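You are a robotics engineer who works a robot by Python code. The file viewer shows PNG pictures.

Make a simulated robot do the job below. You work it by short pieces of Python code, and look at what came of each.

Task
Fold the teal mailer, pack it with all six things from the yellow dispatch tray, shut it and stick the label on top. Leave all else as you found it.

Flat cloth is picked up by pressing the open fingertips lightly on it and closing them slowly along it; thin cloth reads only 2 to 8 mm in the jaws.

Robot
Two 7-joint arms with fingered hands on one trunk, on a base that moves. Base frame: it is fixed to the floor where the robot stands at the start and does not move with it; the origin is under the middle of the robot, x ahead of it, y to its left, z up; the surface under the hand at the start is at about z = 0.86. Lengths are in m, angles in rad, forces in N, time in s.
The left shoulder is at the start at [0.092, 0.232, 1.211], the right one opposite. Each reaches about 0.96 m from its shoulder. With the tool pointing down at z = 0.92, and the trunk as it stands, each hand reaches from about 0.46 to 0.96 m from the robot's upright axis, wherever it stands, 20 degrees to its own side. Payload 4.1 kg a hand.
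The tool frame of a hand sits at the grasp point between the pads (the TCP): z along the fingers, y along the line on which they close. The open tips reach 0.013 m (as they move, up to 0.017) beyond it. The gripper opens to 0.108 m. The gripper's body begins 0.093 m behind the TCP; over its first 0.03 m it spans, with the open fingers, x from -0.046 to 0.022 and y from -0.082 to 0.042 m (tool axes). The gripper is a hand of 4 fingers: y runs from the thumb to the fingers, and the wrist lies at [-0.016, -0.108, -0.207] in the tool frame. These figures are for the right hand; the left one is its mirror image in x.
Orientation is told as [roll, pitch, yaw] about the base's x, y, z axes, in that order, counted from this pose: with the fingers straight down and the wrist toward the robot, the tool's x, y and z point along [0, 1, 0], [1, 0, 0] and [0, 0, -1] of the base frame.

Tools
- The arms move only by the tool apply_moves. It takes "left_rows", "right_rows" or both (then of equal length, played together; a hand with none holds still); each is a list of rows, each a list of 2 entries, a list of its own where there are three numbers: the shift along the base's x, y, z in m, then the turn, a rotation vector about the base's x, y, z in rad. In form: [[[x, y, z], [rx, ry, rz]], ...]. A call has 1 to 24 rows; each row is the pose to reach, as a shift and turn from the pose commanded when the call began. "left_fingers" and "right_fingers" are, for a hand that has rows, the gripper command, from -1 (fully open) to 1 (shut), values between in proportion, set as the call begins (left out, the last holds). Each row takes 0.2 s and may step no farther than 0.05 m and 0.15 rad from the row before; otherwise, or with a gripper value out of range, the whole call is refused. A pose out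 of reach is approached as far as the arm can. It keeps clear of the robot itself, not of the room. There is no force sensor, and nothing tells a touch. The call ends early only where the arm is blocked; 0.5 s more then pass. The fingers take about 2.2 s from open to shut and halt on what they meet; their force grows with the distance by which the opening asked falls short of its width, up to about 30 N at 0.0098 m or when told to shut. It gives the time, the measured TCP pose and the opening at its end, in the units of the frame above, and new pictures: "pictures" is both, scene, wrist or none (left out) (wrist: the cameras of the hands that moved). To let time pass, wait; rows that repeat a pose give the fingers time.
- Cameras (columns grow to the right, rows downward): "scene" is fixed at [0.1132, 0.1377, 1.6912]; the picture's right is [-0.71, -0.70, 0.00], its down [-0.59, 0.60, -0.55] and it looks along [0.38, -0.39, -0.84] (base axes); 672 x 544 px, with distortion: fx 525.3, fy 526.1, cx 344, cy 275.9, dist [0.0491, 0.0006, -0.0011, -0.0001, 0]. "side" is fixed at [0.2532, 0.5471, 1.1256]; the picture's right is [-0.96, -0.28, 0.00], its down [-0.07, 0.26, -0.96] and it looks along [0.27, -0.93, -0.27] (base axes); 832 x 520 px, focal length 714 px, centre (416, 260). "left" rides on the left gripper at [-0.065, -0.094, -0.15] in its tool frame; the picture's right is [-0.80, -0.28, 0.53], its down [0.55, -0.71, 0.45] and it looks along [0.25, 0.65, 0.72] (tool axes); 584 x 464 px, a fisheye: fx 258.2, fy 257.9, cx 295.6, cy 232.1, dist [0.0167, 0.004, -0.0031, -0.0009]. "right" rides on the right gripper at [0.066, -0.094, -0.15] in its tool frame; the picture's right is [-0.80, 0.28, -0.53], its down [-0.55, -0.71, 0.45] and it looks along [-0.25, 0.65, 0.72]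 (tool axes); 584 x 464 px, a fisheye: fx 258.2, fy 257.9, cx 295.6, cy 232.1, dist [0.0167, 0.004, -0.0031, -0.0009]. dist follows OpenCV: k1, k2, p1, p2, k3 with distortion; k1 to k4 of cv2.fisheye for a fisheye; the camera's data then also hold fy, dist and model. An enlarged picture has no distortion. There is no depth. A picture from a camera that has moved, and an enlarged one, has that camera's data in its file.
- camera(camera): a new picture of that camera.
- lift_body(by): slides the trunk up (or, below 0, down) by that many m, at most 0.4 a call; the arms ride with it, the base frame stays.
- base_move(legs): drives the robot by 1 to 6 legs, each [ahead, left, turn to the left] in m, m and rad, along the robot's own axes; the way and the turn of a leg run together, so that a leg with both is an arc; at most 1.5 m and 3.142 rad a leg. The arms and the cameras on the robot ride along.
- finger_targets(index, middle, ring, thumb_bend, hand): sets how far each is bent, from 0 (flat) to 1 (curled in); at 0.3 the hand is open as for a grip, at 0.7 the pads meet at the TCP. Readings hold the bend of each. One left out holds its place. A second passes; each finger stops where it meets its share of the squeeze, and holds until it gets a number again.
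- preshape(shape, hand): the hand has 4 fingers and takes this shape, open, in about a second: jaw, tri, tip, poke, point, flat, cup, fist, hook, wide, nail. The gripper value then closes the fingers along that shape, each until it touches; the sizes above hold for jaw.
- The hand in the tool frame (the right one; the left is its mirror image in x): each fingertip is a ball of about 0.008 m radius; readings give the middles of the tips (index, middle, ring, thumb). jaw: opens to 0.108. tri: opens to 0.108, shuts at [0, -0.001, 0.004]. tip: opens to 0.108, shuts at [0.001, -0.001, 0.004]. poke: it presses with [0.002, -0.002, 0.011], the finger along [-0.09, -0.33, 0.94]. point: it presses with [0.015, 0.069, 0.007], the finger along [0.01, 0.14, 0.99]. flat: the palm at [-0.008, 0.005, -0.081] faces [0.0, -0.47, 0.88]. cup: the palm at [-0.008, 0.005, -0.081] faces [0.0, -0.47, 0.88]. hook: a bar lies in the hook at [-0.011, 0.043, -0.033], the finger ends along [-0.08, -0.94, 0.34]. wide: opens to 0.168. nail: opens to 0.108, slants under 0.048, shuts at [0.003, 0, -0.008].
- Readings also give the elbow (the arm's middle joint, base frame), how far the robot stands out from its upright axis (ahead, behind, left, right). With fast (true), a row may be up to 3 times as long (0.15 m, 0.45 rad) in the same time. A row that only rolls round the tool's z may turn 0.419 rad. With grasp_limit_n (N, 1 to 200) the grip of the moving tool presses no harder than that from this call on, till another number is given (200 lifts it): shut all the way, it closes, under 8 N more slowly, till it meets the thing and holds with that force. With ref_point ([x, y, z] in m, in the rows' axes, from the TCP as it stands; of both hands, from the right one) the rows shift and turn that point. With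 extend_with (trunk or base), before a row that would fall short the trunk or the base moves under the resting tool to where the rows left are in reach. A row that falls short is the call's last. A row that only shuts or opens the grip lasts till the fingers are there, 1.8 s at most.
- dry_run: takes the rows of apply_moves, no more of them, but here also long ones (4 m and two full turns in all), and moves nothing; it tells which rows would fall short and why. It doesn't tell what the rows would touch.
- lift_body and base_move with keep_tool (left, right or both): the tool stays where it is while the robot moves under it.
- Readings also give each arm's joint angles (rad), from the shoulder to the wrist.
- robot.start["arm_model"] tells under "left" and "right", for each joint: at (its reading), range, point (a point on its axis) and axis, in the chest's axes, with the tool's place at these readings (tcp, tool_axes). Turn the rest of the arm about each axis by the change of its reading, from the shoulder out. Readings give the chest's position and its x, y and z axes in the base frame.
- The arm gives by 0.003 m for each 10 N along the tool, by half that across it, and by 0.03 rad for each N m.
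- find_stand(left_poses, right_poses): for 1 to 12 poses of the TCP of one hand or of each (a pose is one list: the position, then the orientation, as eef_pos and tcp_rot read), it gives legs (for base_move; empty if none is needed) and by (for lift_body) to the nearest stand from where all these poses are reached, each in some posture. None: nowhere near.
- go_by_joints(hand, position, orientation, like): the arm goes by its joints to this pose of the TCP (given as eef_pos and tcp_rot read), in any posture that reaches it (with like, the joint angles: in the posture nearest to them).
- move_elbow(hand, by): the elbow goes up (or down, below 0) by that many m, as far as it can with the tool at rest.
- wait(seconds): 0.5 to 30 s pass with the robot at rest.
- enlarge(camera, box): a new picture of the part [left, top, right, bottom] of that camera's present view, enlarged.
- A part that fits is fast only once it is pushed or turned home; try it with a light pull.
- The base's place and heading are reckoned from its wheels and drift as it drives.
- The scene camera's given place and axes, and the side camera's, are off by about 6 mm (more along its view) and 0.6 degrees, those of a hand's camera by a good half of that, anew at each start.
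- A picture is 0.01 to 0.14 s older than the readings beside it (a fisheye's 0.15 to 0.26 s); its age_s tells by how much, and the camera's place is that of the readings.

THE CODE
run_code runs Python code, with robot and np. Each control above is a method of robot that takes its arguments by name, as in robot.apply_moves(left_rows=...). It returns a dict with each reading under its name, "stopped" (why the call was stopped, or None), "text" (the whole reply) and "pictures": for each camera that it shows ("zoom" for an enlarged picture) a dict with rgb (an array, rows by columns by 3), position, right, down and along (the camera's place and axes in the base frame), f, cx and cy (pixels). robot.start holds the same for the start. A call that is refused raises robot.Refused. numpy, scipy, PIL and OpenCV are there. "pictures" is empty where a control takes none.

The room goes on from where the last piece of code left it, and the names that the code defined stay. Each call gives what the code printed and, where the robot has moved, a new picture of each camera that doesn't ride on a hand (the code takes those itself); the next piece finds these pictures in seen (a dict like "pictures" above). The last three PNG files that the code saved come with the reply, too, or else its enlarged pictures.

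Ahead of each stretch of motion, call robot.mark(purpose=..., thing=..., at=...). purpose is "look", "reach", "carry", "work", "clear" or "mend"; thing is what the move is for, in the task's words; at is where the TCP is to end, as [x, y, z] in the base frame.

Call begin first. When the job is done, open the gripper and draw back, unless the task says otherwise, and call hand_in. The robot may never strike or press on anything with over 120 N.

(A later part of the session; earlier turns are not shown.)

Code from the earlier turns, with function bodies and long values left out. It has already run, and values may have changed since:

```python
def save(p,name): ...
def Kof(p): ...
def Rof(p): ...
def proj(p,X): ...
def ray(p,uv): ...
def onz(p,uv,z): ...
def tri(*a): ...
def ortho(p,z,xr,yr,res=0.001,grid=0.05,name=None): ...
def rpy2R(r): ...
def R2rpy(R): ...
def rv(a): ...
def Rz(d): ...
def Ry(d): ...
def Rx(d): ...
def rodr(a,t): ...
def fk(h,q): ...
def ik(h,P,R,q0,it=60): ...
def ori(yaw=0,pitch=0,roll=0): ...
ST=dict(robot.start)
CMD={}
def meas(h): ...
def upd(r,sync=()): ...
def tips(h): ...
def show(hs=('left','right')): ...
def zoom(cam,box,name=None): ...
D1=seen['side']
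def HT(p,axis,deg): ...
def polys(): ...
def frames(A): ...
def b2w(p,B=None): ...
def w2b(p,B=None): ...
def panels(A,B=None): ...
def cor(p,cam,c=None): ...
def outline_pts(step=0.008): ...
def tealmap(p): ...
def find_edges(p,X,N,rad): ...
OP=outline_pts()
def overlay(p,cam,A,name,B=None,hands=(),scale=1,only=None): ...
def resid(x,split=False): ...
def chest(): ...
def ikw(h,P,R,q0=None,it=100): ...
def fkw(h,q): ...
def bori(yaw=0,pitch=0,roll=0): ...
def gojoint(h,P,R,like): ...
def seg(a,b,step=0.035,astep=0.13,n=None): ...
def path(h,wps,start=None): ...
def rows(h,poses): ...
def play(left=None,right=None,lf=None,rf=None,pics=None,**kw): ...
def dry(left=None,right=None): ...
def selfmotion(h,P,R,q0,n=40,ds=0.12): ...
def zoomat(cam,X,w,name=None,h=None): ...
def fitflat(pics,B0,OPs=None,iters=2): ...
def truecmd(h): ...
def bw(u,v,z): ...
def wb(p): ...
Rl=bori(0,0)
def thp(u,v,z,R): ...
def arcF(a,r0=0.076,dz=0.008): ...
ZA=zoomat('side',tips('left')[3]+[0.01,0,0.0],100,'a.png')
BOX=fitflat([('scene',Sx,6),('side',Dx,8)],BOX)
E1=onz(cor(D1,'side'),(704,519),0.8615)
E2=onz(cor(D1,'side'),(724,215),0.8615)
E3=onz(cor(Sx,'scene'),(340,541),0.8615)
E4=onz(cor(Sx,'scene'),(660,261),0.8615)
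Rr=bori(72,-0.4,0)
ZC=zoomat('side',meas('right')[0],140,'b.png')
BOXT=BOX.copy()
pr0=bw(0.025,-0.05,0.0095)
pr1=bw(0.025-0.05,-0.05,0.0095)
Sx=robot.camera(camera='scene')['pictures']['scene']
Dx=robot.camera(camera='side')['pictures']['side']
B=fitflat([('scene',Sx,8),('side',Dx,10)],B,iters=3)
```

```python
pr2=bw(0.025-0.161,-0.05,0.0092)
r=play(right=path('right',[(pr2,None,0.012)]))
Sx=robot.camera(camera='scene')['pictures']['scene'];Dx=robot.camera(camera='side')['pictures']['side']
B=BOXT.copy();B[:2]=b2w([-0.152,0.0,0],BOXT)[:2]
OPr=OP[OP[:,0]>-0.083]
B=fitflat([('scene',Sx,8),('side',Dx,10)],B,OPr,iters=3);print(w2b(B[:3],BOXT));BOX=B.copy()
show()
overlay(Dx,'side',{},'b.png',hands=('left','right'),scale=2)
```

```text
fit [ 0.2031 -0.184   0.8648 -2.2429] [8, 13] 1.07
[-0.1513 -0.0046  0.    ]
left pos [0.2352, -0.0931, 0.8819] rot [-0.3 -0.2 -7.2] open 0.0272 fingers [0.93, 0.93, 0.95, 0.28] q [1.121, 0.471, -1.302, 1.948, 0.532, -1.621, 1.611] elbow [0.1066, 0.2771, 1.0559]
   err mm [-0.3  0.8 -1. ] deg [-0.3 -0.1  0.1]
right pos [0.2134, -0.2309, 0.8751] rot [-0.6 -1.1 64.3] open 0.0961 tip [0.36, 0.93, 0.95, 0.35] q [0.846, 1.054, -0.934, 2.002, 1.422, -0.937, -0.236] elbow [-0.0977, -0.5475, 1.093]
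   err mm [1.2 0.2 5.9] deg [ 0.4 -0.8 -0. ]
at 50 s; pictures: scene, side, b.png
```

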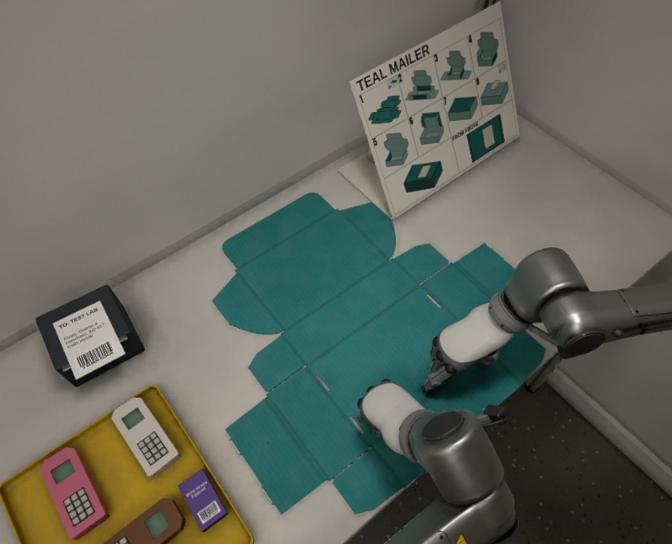

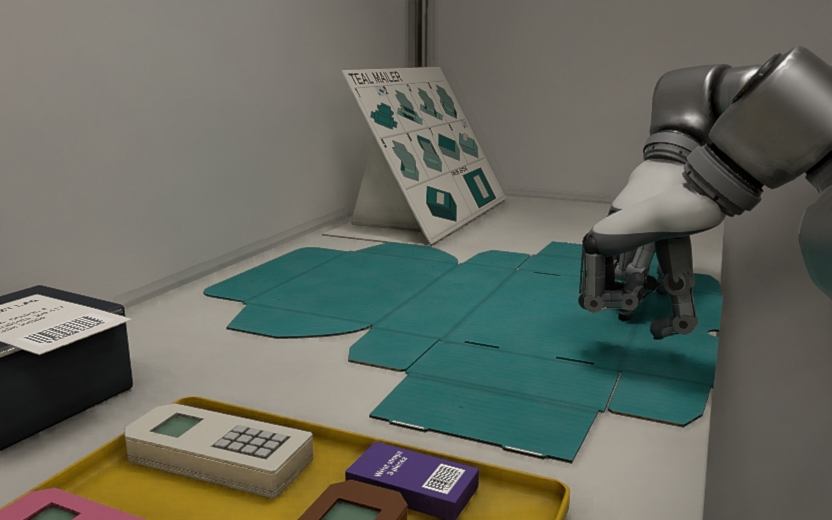

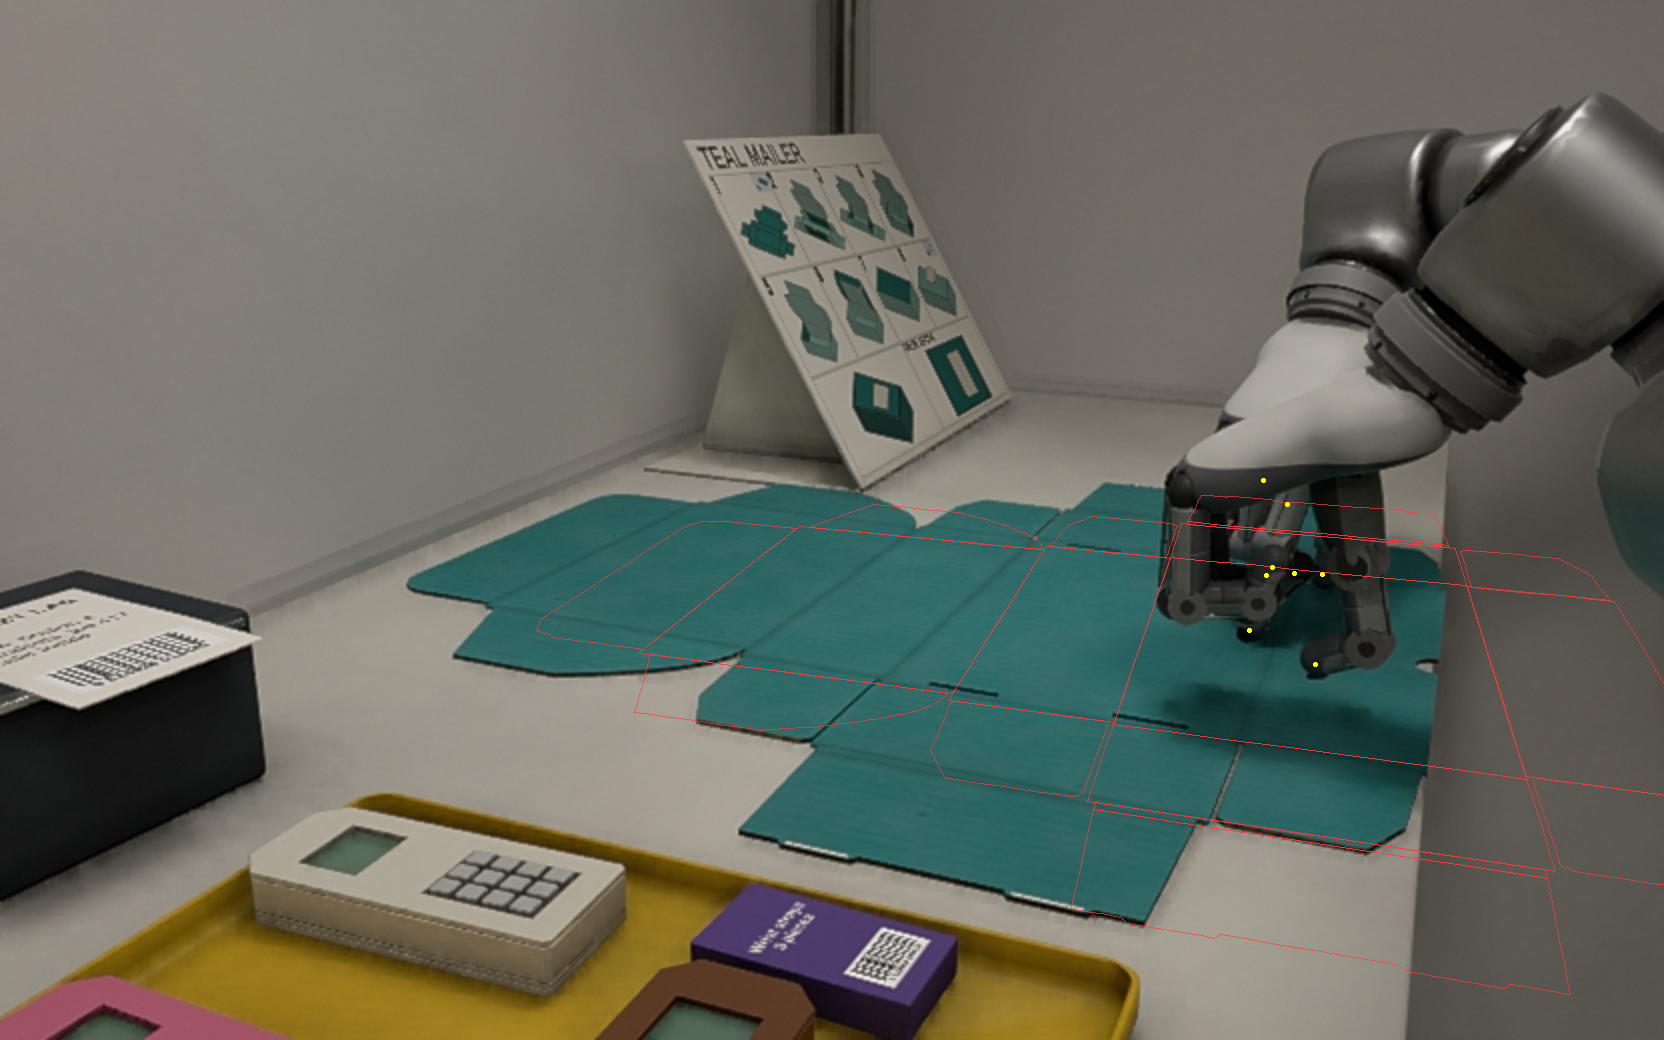

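```python
B=BOXT.copy();B[:2]=b2w([-0.05,0.0,0],BOXT)[:2]
B=fitflat([('scene',Sx,8),('side',Dx,10)],B,iters=3);print(w2b(B[:3],BOXT));BOX=B.copy()
print(ST['right_fingertips'],wb(tips('right')))
ZC2=zoomat('left',tips('right')[0]+[0,0,0.01],90,'a.png')
ZC=zoomat('side',tips('right')[0]+[0,0,0.01],100,'b.png')
ZC3=zoomat('right',tips('right')[0]+[0,0,0.01],100,'c.png')
```

```text
fit [ 0.3042 -0.1922  0.8648 -7.963 ] [185, 182] 0.46
[-0.05    0.0008  0.    ]
[[0.0008, 0.0514, 0.0063], [-0.0104, -0.0044, -0.0497], [-0.027, -0.0078, -0.0595], [-0.0075, -0.0571, 0.0013]] [[-0.0696 -0.0016  0.0098]
 [-0.0768 -0.059   0.0648]
 [-0.0621 -0.0674  0.0747]
 [-0.0948 -0.1076  0.0128]]
at 54 s; pictures: a.png, b.png, c.png
```

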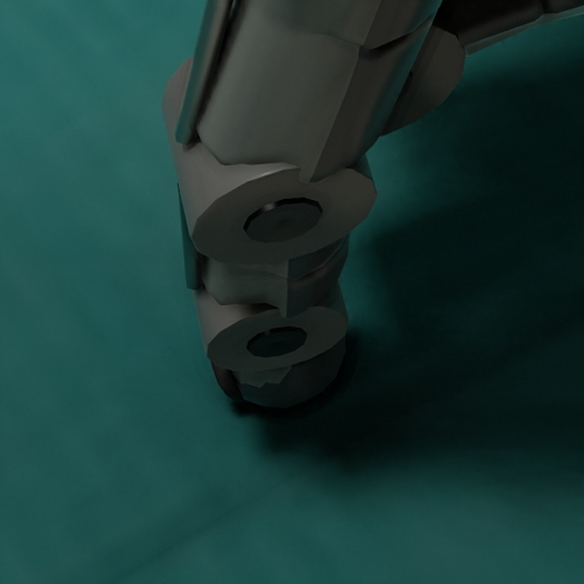

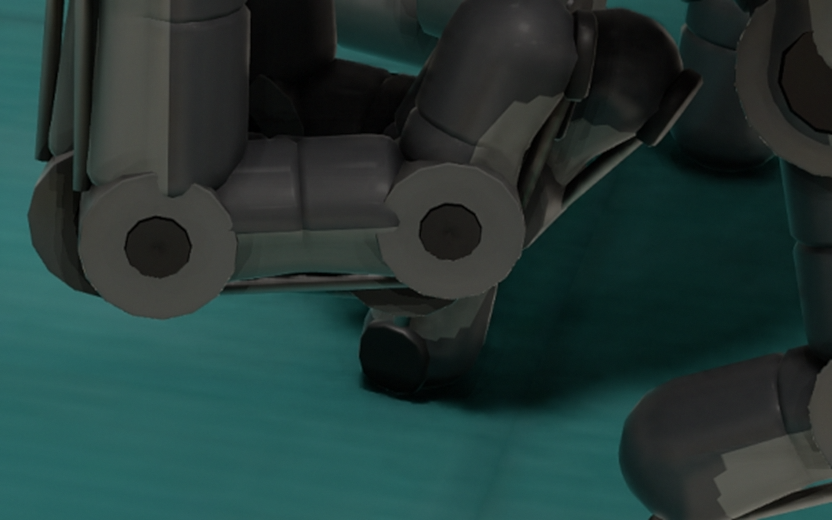

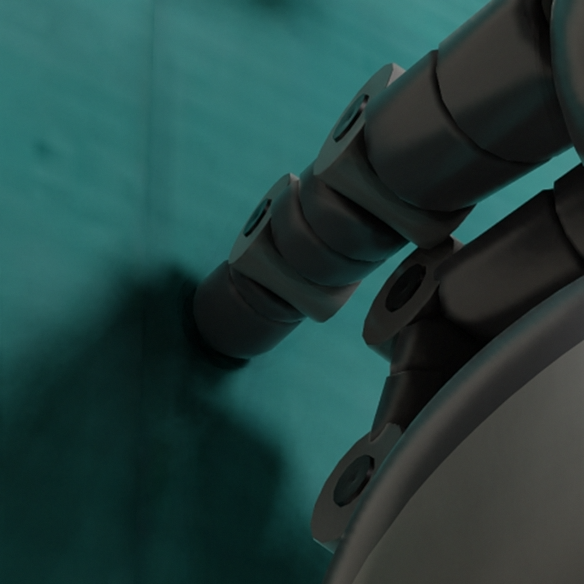

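```python
robot.mark(purpose='mend',thing='teal mailer (slide it over the bench edge)',at=list(bw(0.03,-0.04,0.01)))
Rr=bori(80,0,0)
r=play(right=path('right',[(CMD['right'][0]+[0.004,0,0.014],None,0.014),(bw(0.03,-0.04,0.024),Rr,0.03)]))
r=upd(robot.finger_targets(index=0.17,thumb_bend=0.17,hand='right'));print(ST['right_fingertips'],ST['right_bend']);show(['right'])
ZC=zoomat('side',meas('right')[0],160,'b.png');ZC2=zoomat('left',meas('right')[0],200,'a.png')
```

```text
[[0.0098, 0.082, -0.0054], [-0.0104, -0.0044, -0.0497], [-0.027, -0.0078, -0.0595], [-0.0085, -0.0717, -0.0019]] [0.17, 0.93, 0.95, 0.26]
right pos [0.3277, -0.236, 0.8844] rot [ 0.  -0.1 72.1] open 0.1398 fingers [0.17, 0.93, 0.95, 0.26] q [1.049, 0.82, -0.915, 1.466, 1.674, -1.127, -0.675] elbow [-0.0127, -0.4711, 1.1026]
   err mm [-0.7 -0.   0.4] deg [ 0.1 -0.   0.1]
at 57 s; pictures: scene, side, b.png, a.png
```

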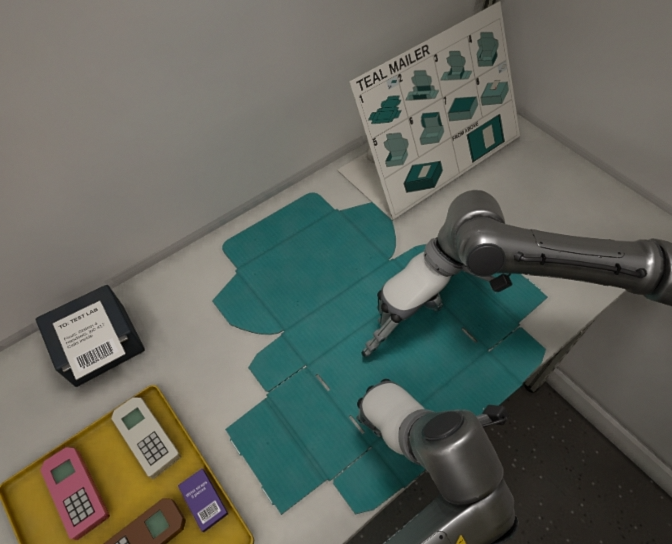

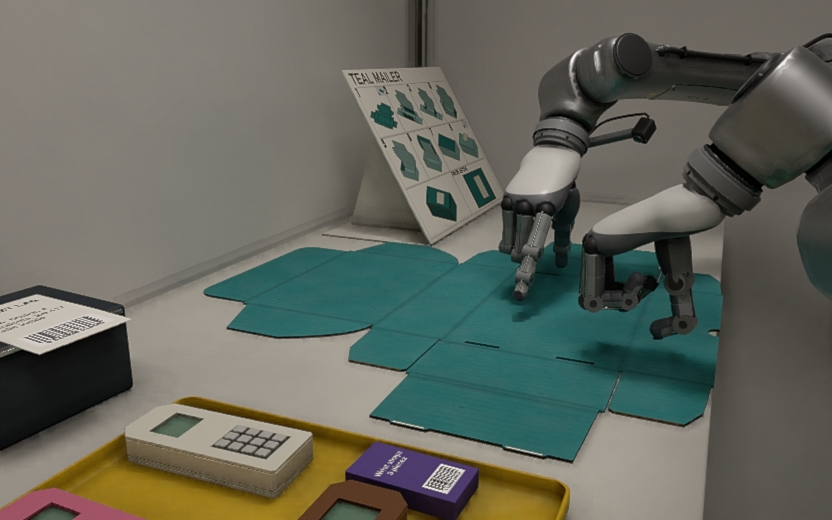

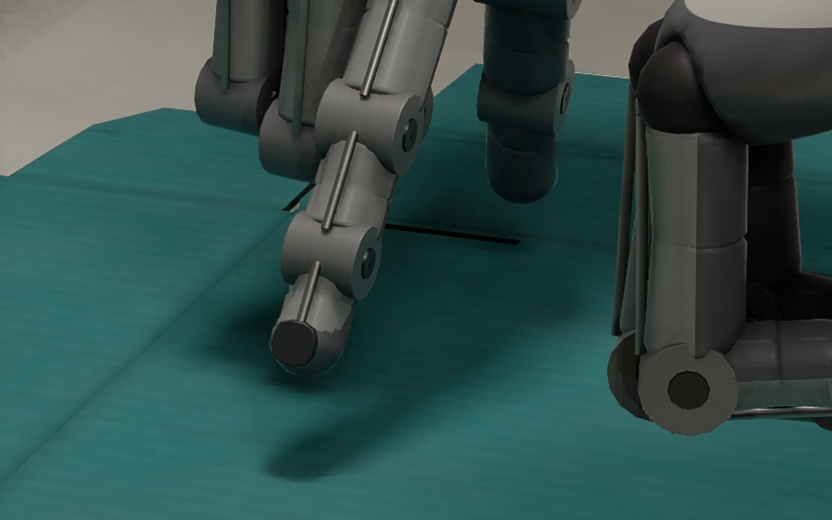

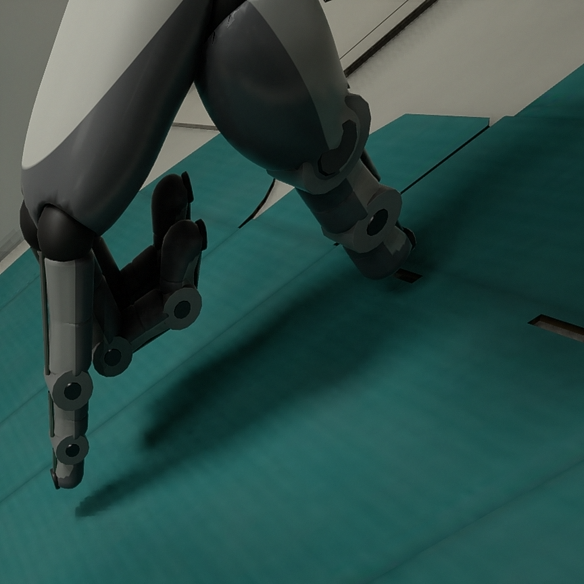

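```python
def level(h,yaw,i=0,j=3):
    T=np.array(ST[h+'_fingertips']);d=T[i]-T[j]
    R=bori(yaw,np.degrees(np.arctan2(-d[2],d[1])),0); return R,-(R@T[i])[2]
Rr,dz=level('right',80)
r=play(right=path('right',[(bw(0.03,-0.04,0.012),Rr,0.008)]));print(ST['right_fingertips'])
Rr,dz=level('right',80);zc=0.0102+dz-0.0025;print(zc)
robot.mark(purpose='work',thing='teal mailer (slide it over the bench edge)',at=list(bw(0.03-0.105,-0.04,zc)))
r=play(right=path('right',[(bw(0.03,-0.04,zc),Rr,0.004),(bw(0.03-0.06,-0.04,zc),Rr,0.0075)]))
show(['right']);print(ST['right_fingertips'],wb(tips('right')))
Sx=robot.camera(camera='scene')['pictures']['scene'];Dx=robot.camera(camera='side')['pictures']['side']
B=BOX.copy();B[:2]=b2w([-0.058,0.0,0])[:2]
B=fitflat([('scene',Sx,8),('side',Dx,10)],B,OPr,iters=3);print(w2b(B[:3],BOXT))
overlay(Dx,'side',{},'b.png',B=B,hands=('left','right'),scale=1)
```

```text
[[0.0098, 0.082, -0.0054], [-0.0104, -0.0044, -0.0497], [-0.027, -0.0078, -0.0595], [-0.0085, -0.0717, -0.0019]]
0.004168189496886845
right pos [0.2687, -0.2278, 0.8661] rot [-0.1  1.5 72.4] open 0.1389 fingers [0.17, 0.93, 0.95, 0.1] q [0.963, 0.918, -0.955, 1.726, 1.587, -1.056, -0.522] elbow [-0.0448, -0.5037, 1.0905]
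   err mm [-0.3 -0.1  1.9] deg [-0.2 -0.1  0.3]
[[0.0098, 0.082, -0.0054], [-0.0104, -0.0044, -0.0497], [-0.027, -0.0078, -0.0595], [-0.0095, -0.0707, -0.0025]] [[-0.0261  0.0424  0.0093]
 [-0.0206 -0.045   0.0559]
 [-0.0048 -0.0508  0.0658]
 [-0.0327 -0.1114  0.0105]]
fit [ 0.2713 -0.1864  0.8648 -8.2136] [133, 122] 0.33
[-0.0833  0.0021  0.    ]
at 60 s; pictures: scene, side, b.png
```

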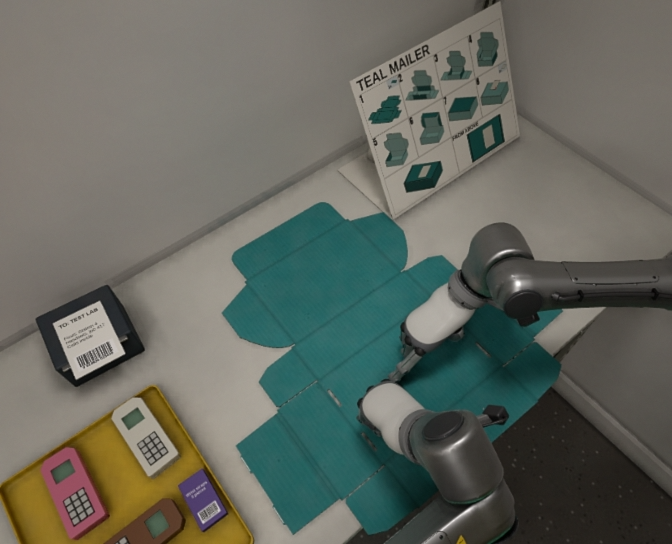

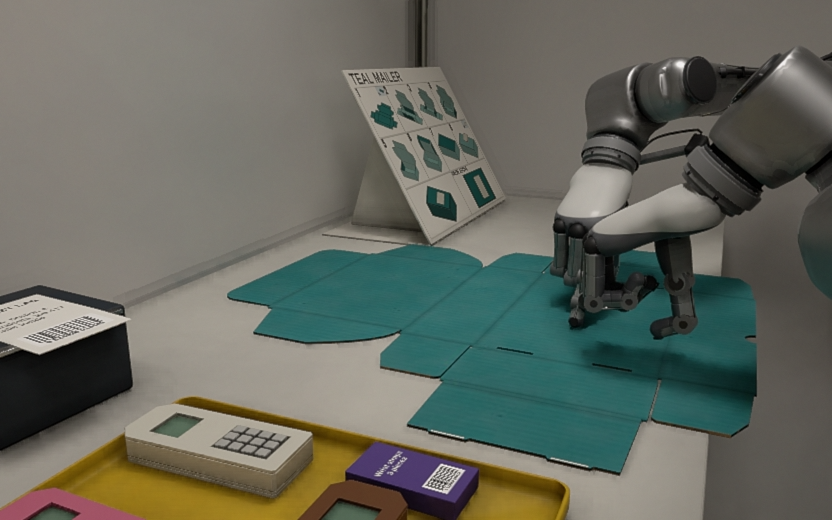

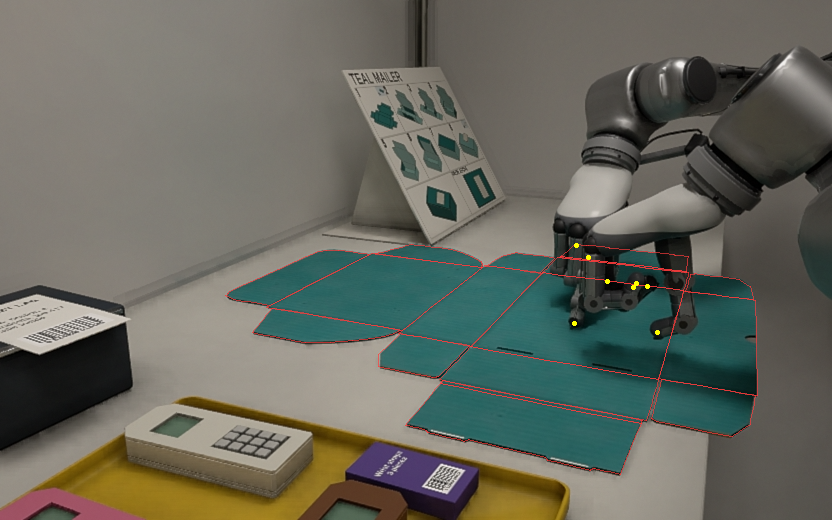

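```python
BOX=B.copy()
p0=CMD['right'][0]+[0,0,-0.0028];uT=Rz(BOXT[3])[:,0];vT=Rz(BOXT[3])[:,1]
r=play(right=path('right',[(p0,None,0.003),(p0-0.072*uT,Rz(0.5)@CMD['right'][1],0.006)]))
show(['right']);print(ST['right_fingertips'],wb(tips('right')))
Sx=robot.camera(camera='scene')['pictures']['scene'];Dx=robot.camera(camera='side')['pictures']['side']
def search(pics,B0,O,du=(-0.08,0.0)):
    best=None
    for d in np.arange(du[0],du[1],0.004):
        B=B0.copy();B[:2]=b2w([d,0,0],B0)[:2]
        n=sum(len(find_edges(cor(p,c),b2w(O[:,:3],B),O[:,3:]@Rz(B[3]).T,4)) for c,p,rad in pics)
        if best is None or n>best[0]:best=(n,B)
    return best[1]
pics=[('scene',Sx,8),('side',Dx,10)]
B=fitflat(pics,search(pics,BOX,OPr),OPr,iters=3);print(w2b(B[:3],BOXT));BOX=B.copy()
overlay(Dx,'side',{},'b.png',hands=('left','right'),scale=2)
```

```text
right pos [0.198, -0.2192, 0.8647] rot [-0.1  1.6 72.6] open 0.1409 fingers [0.16, 0.93, 0.95, 0.08] q [0.867, 1.023, -0.953, 1.997, 1.485, -1.009, -0.363] elbow [-0.0899, -0.5388, 1.0936]
   err mm [ 0.4 -1.1  3.3] deg [-0.3 -0.   0.1]
[[0.0098, 0.082, -0.0054], [-0.0104, -0.0044, -0.0497], [-0.027, -0.0078, -0.0595], [-0.0095, -0.0722, -0.003]] [[-0.0645  0.0397  0.0078]
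 [-0.0582 -0.0475  0.0545]
 [-0.0424 -0.0532  0.0644]
 [-0.0701 -0.1156  0.0097]]
fit [ 0.2234 -0.1804  0.8648 -9.2299] [115, 135] 0.46
[-0.1317  0.0017  0.    ]
at 63 s; pictures: scene, side, b.png
```

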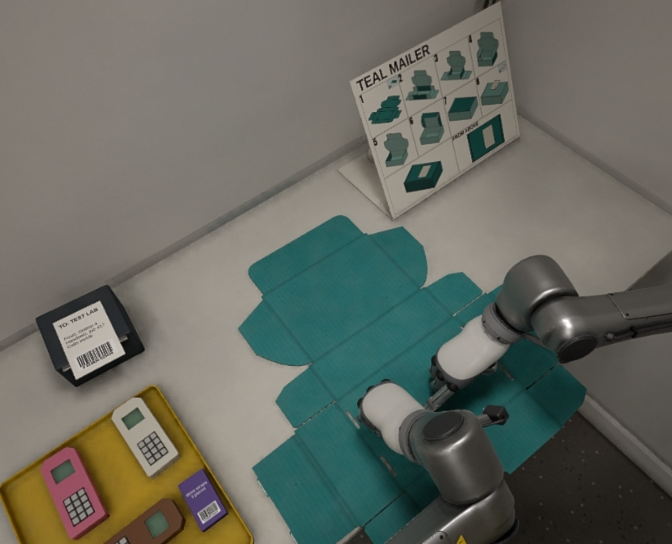

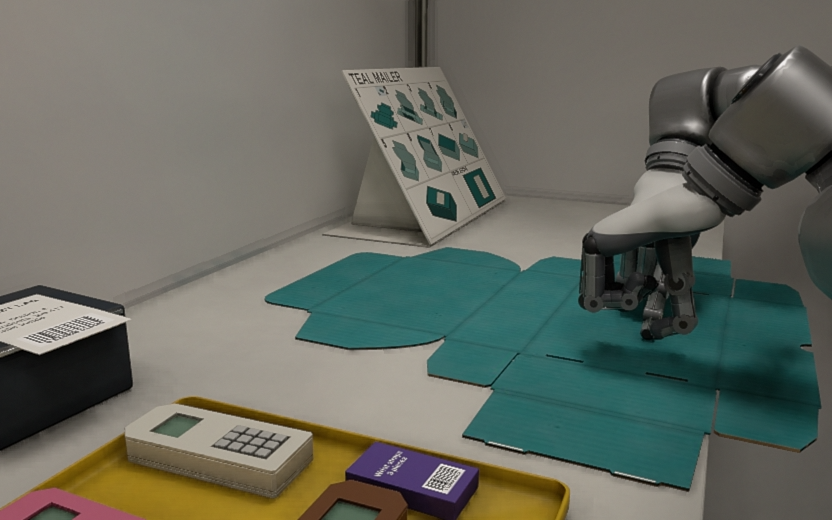

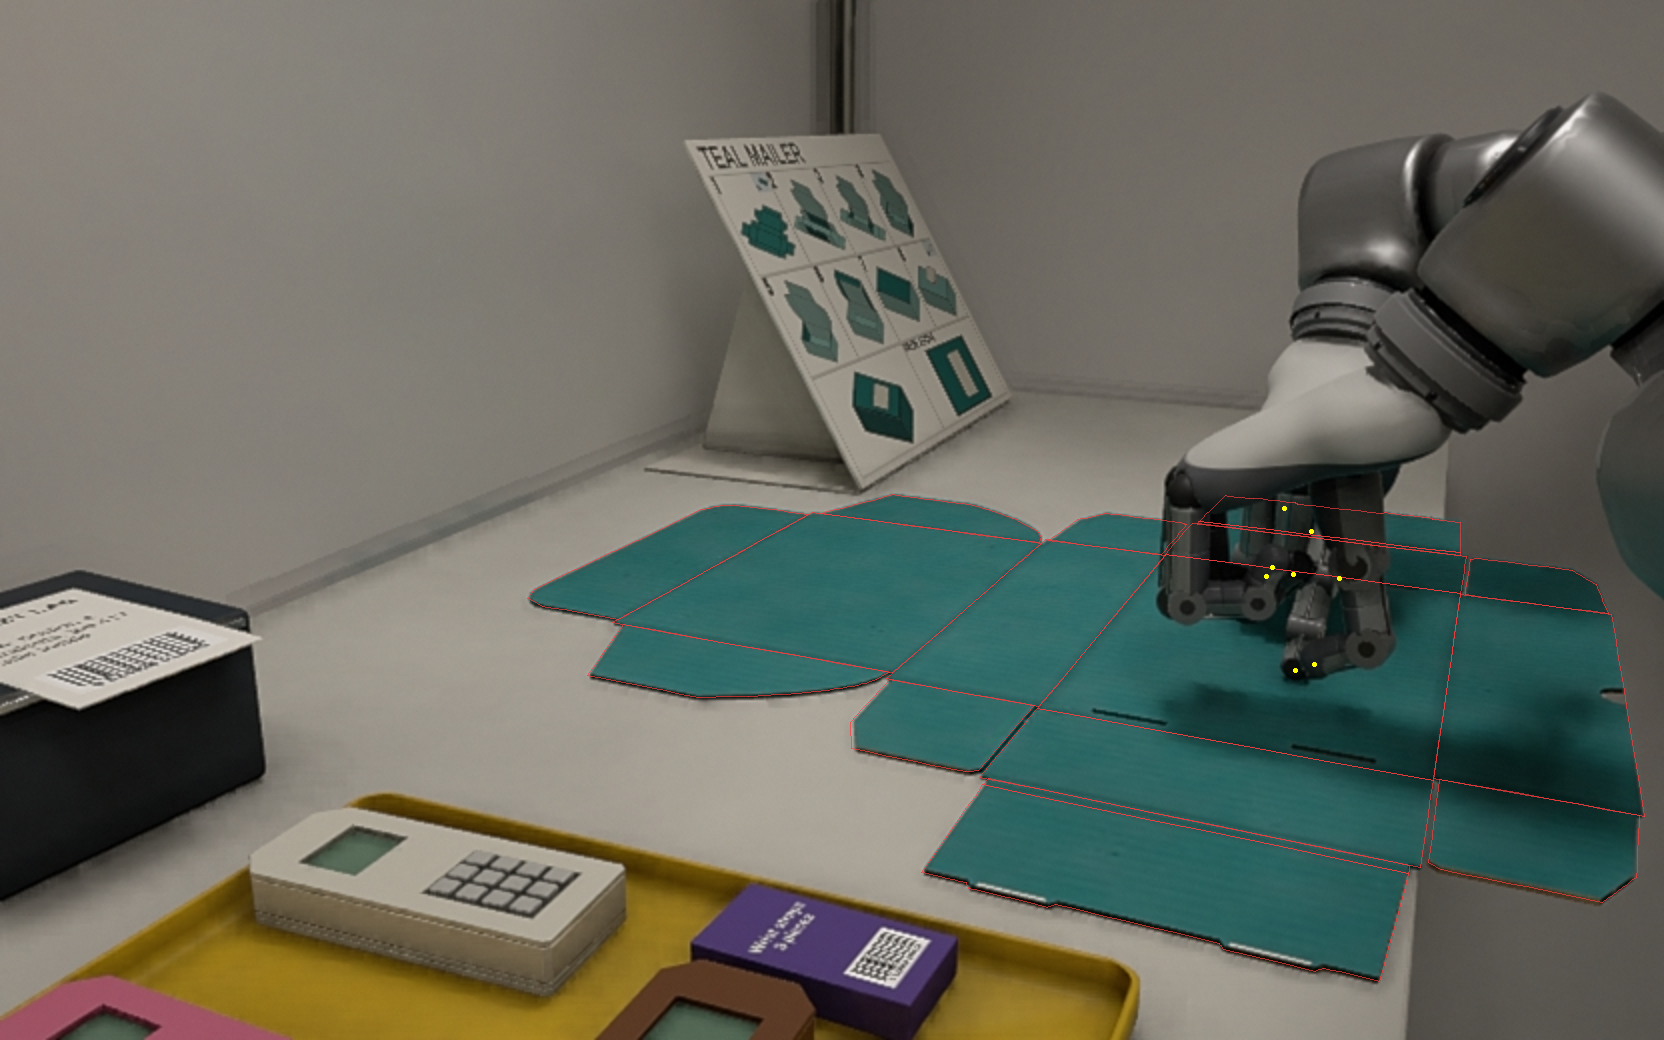

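```python
Rr,dz=level('right',80);zc=0.0102+dz-0.0052
robot.mark(purpose='work',thing='teal mailer (slide it over the bench edge)',at=list(bw(0.025,-0.015,zc)))
p0=bw(0.058,-0.015,zc)
r=play(right=path('right',[(CMD['right'][0]+[0.004,0,0.013],None,0.013),(bw(0.056,-0.015,0.014),Rr,0.03),(p0,None,0.005),(p0-0.033*uT,Rz(3)@Rr,0.005)]))
show(['right']);print(ST['right_fingertips'],wb(tips('right')))
Sx=robot.camera(camera='scene')['pictures']['scene'];Dx=robot.camera(camera='side')['pictures']['side']
pics=[('scene',Sx,8),('side',Dx,10)]
B=fitflat(pics,search(pics,BOX,OPr,(-0.04,0.001)),OPr,iters=3);print(w2b(B[:3],BOXT));BOX=B.copy()
overlay(Dx,'side',{},'b.png',hands=('left','right'),scale=1)
```

```text
right pos [0.2455, -0.1999, 0.8646] rot [-0.5  1.4 73.9] open 0.141 fingers [0.16, 0.93, 0.95, 0.11] q [0.953, 0.915, -0.976, 1.824, 1.531, -1.038, -0.447] elbow [-0.0497, -0.5073, 1.0862]
   err mm [-0.   0.2  3.7] deg [-0.7 -0.3  0.2]
[[0.0092, 0.0827, -0.0075], [-0.0104, -0.0044, -0.0497], [-0.027, -0.0078, -0.0595], [-0.0095, -0.0722, -0.003]] [[ 0.0257  0.0677  0.0099]
 [ 0.0345 -0.02    0.0545]
 [ 0.0505 -0.0251  0.0645]
 [ 0.0258 -0.0884  0.0095]]
fit [ 0.2116 -0.1794  0.8648 -8.6795] [115, 128] 0.49
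[-0.1434  0.0011  0.    ]
at 67 s; pictures: scene, side, b.png
```

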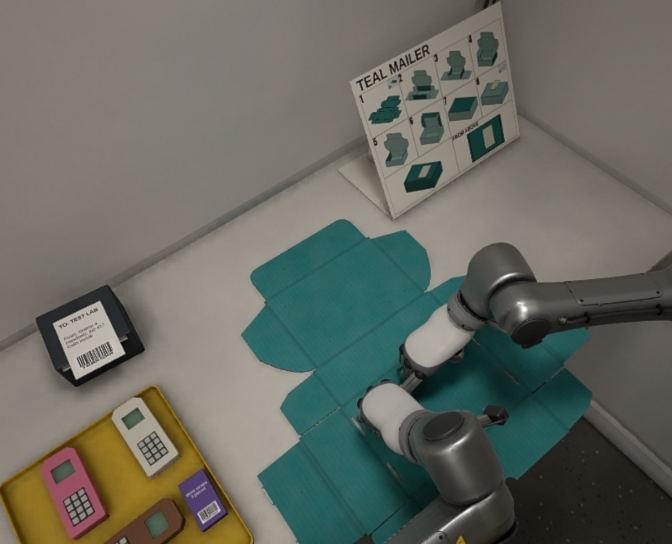

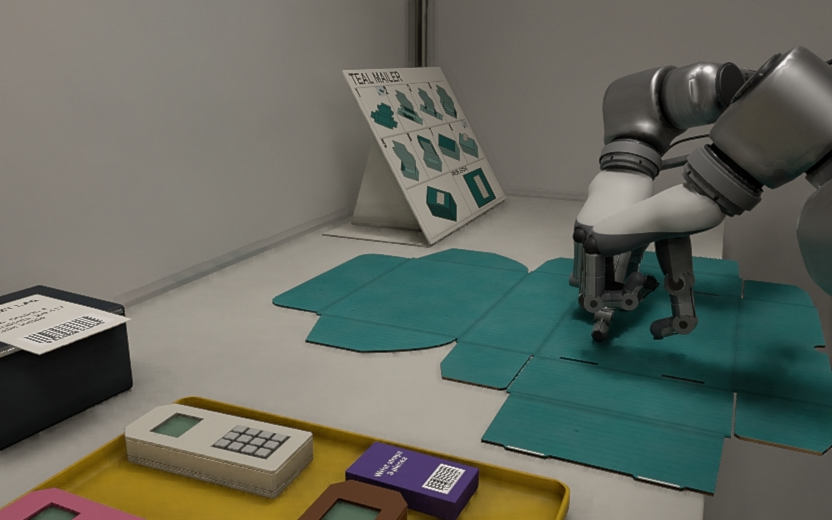

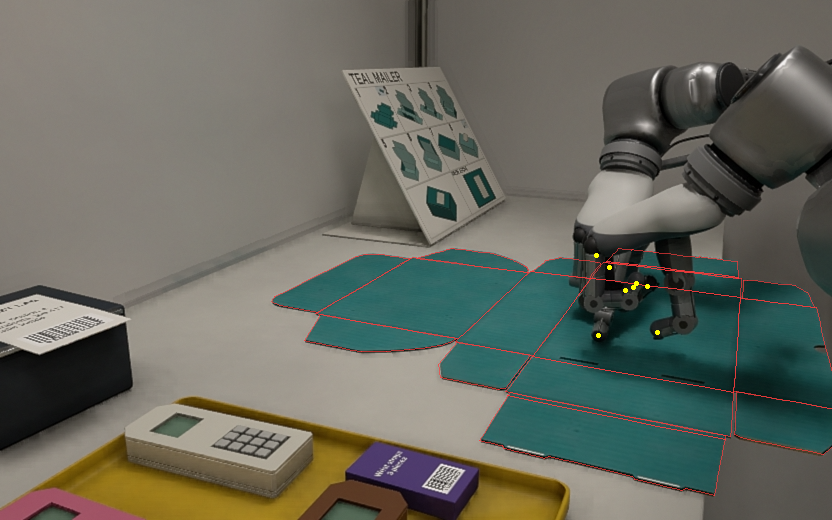

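```python
robot.mark(purpose='reach',thing='front wall of the teal mailer',at=list(thp(-0.18,0.11,-0.012,bori(-5,-12))))
cr=CMD['right']
r=upd(robot.base_move(legs=[[-0.15,0,0]],keep_tool='right'),('left',));print(r['time_s'],r['robot x, y, heading'])
for h in('left','right'): print(h,truecmd(h)-CMD[h][0]);CMD[h]=(truecmd(h),CMD[h][1])
show();print(wb(tips('left')),wb(tips('right')))
Sx=robot.camera(camera='scene')['pictures']['scene'];Dx=robot.camera(camera='side')['pictures']['side']
pics=[('scene',Sx,6),('side',Dx,8)]
BOX=fitflat(pics,BOX,OPr,iters=2);print(w2b(BOX[:3],BOXT))
Lx=robot.camera(camera='left')['pictures']['left'];overlay(Lx,'left',{},'a.png',hands=('left','right'),scale=2)
ZC=zoomat('side',meas('right')[0],160,'b.png');print(proj(cor(ZC,'side'),tips('right')))
```

```text
70.9 [-0.5126, 0.0258, -0.106]
left [0.0011 0.     0.0003]
right [-0.0013  0.0018  0.0036]
left pos [0.0838, -0.0769, 0.883] rot [-0.3 -0.1 -7. ] open 0.0272 fingers [0.93, 0.93, 0.95, 0.28] q [1.131, 0.475, -1.312, 1.951, 0.538, -1.618, 1.621] elbow [-0.0448, 0.2967, 1.0607]
   err mm [-1.1 -0.  -0.3] deg [0. 0. 0.]
right pos [0.245, -0.1983, 0.8646] rot [-0.2  1.3 73.7] open 0.1429 fingers [0.16, 0.93, 0.95, 0.1] q [1.169, 0.588, -0.922, 1.026, 1.682, -1.197, -0.899] elbow [-0.1111, -0.3753, 1.1028]
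   err mm [0.8 0.  0.2] deg [-0.4 -0.1 -0. ]
[[-0.1563  0.0783  0.0718]
 [-0.1461  0.0918  0.0733]
 [-0.1505  0.1092  0.0828]
 [-0.1698  0.0824  0.0318]] [[ 0.0361  0.0702  0.0088]
 [ 0.0455 -0.0183  0.0544]
 [ 0.0616 -0.0236  0.0643]
 [ 0.0352 -0.0875  0.0091]]
fit [ 0.2115 -0.1794  0.8648 -8.6873] [114, 135] 0.65
[-0.1435  0.0011  0.    ]
[[340.4213 380.5006]
 [393.7329  16.6973]
 [323.3457 -45.5961]
 [480.8287 137.5612]]
at 71 s; pictures: scene, side, a.png, b.png
```

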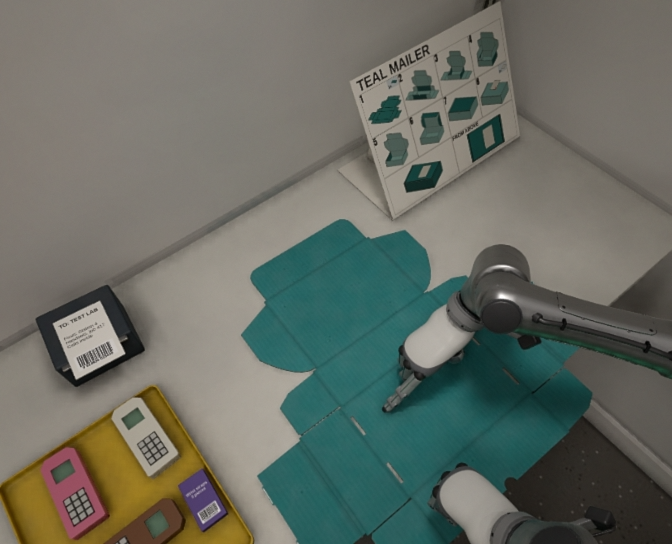

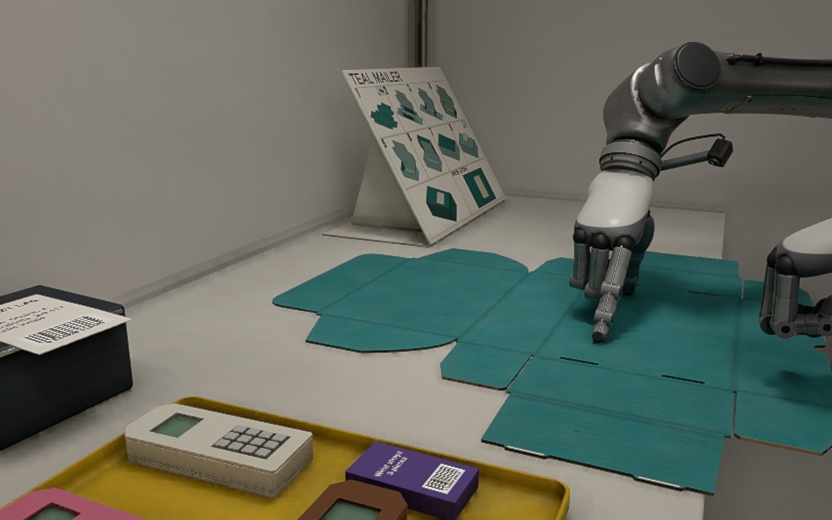

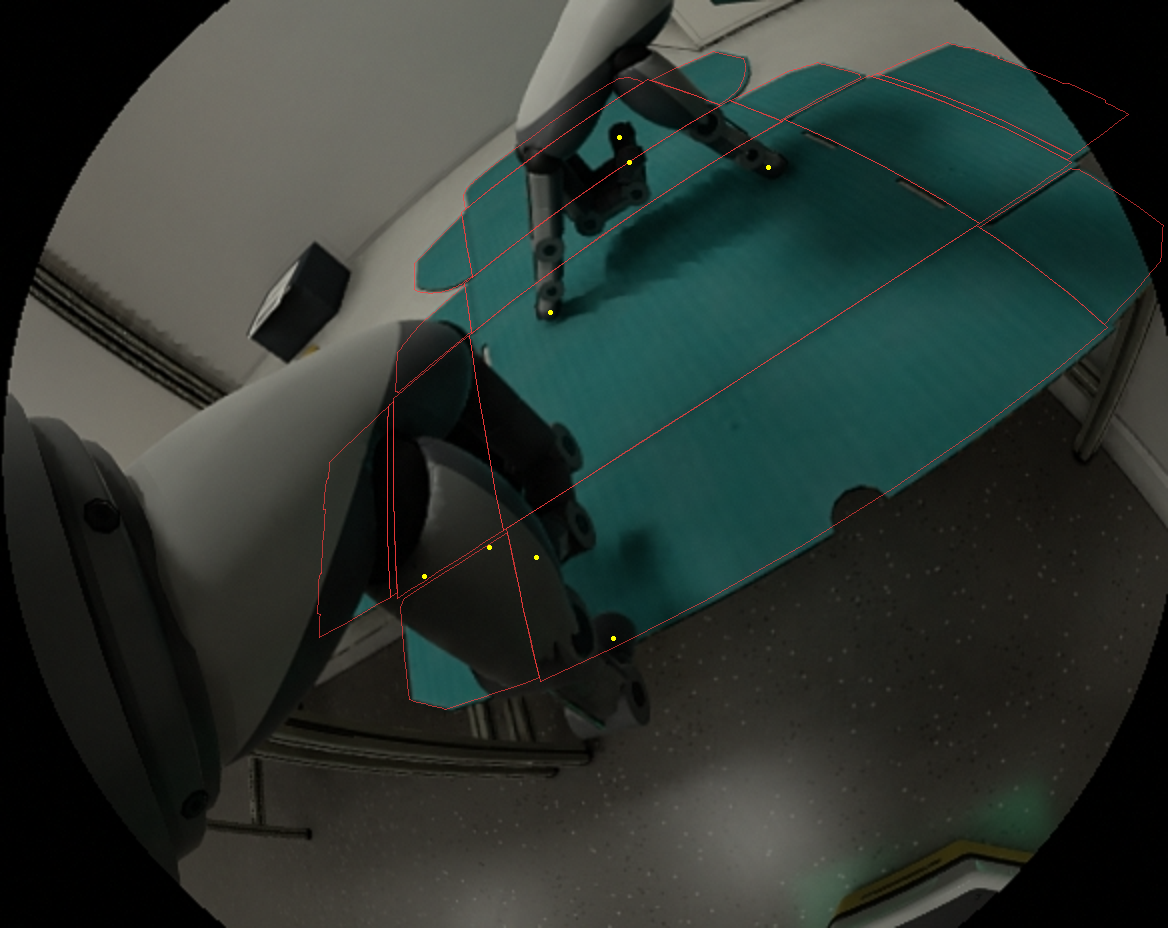

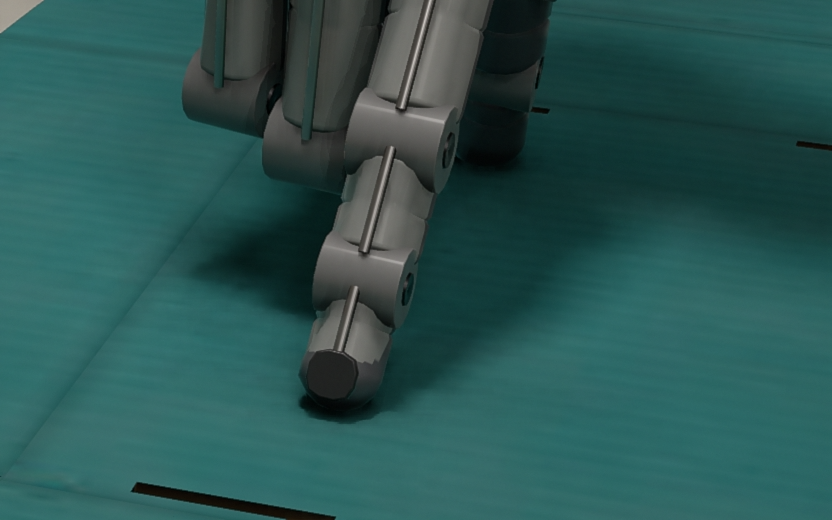

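```python
Rl=bori(-3,-18)
def arcF(a,r0=0.065,v=0.105,R=None,off=0.010):
    t=np.radians(a); return thp(-0.085-r0*np.cos(t)-off*np.sin(t),v,0.002+r0*np.sin(t)-off*np.cos(t),Rl if R is None else R)
robot.mark(purpose='reach',thing='front wall of the teal mailer',at=list(arcF(0)))
pl=path('left',[(thp(-0.180,0.10,0.012,Rl),Rl,0.02,0.11),(thp(-0.178,0.105,-0.012,Rl),Rl,0.012),(thp(-0.151,0.105,-0.0125,Rl),Rl,0.014)])
r=play(left=pl,right=path('right',[(CMD['right'][0]+[0,0,-0.003],None)]))
robot.mark(purpose='work',thing='front wall of the teal mailer',at=list(arcF(115)))
r=play(left=[(arcF(a),Rl) for a in np.arange(5,116,10)])
show();print(ST['left_fingertips'],wb(tips('left'))[3])
Dx=robot.camera(camera='side')['pictures']['side'];overlay(Dx,'side',{'F':115},'b.png',hands=('left','right'),scale=2)
```

```text
left pos [0.1896, -0.0698, 0.9256] rot [  0.2 -17.8 -11.6] open 0.0316 fingers [0.93, 0.93, 0.95, 0.19] q [1.189, 0.55, -1.374, 1.801, 0.283, -1.351, 1.567] elbow [-0.0357, 0.3149, 1.0886]
   err mm [-0.8  2.1 -0.1] deg [0.2 0.2 0.1]
right pos [0.2482, -0.1975, 0.8666] rot [-0.5  1.1 73.5] open 0.1393 fingers [0.19, 0.93, 0.95, 0.1] q [1.175, 0.585, -0.918, 1.016, 1.682, -1.196, -0.901] elbow [-0.1077, -0.3708, 1.1038]
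   err mm [4.  0.8 5.2] deg [-0.3 -0.4 -0.3]
[[-0.0035, -0.0145, -0.0488], [0.0096, -0.0039, -0.0504], [0.0271, -0.0077, -0.06], [0.0023, -0.0361, -0.0081]] [-0.0749  0.1092  0.0623]
at 76 s; pictures: scene, side, b.png
```

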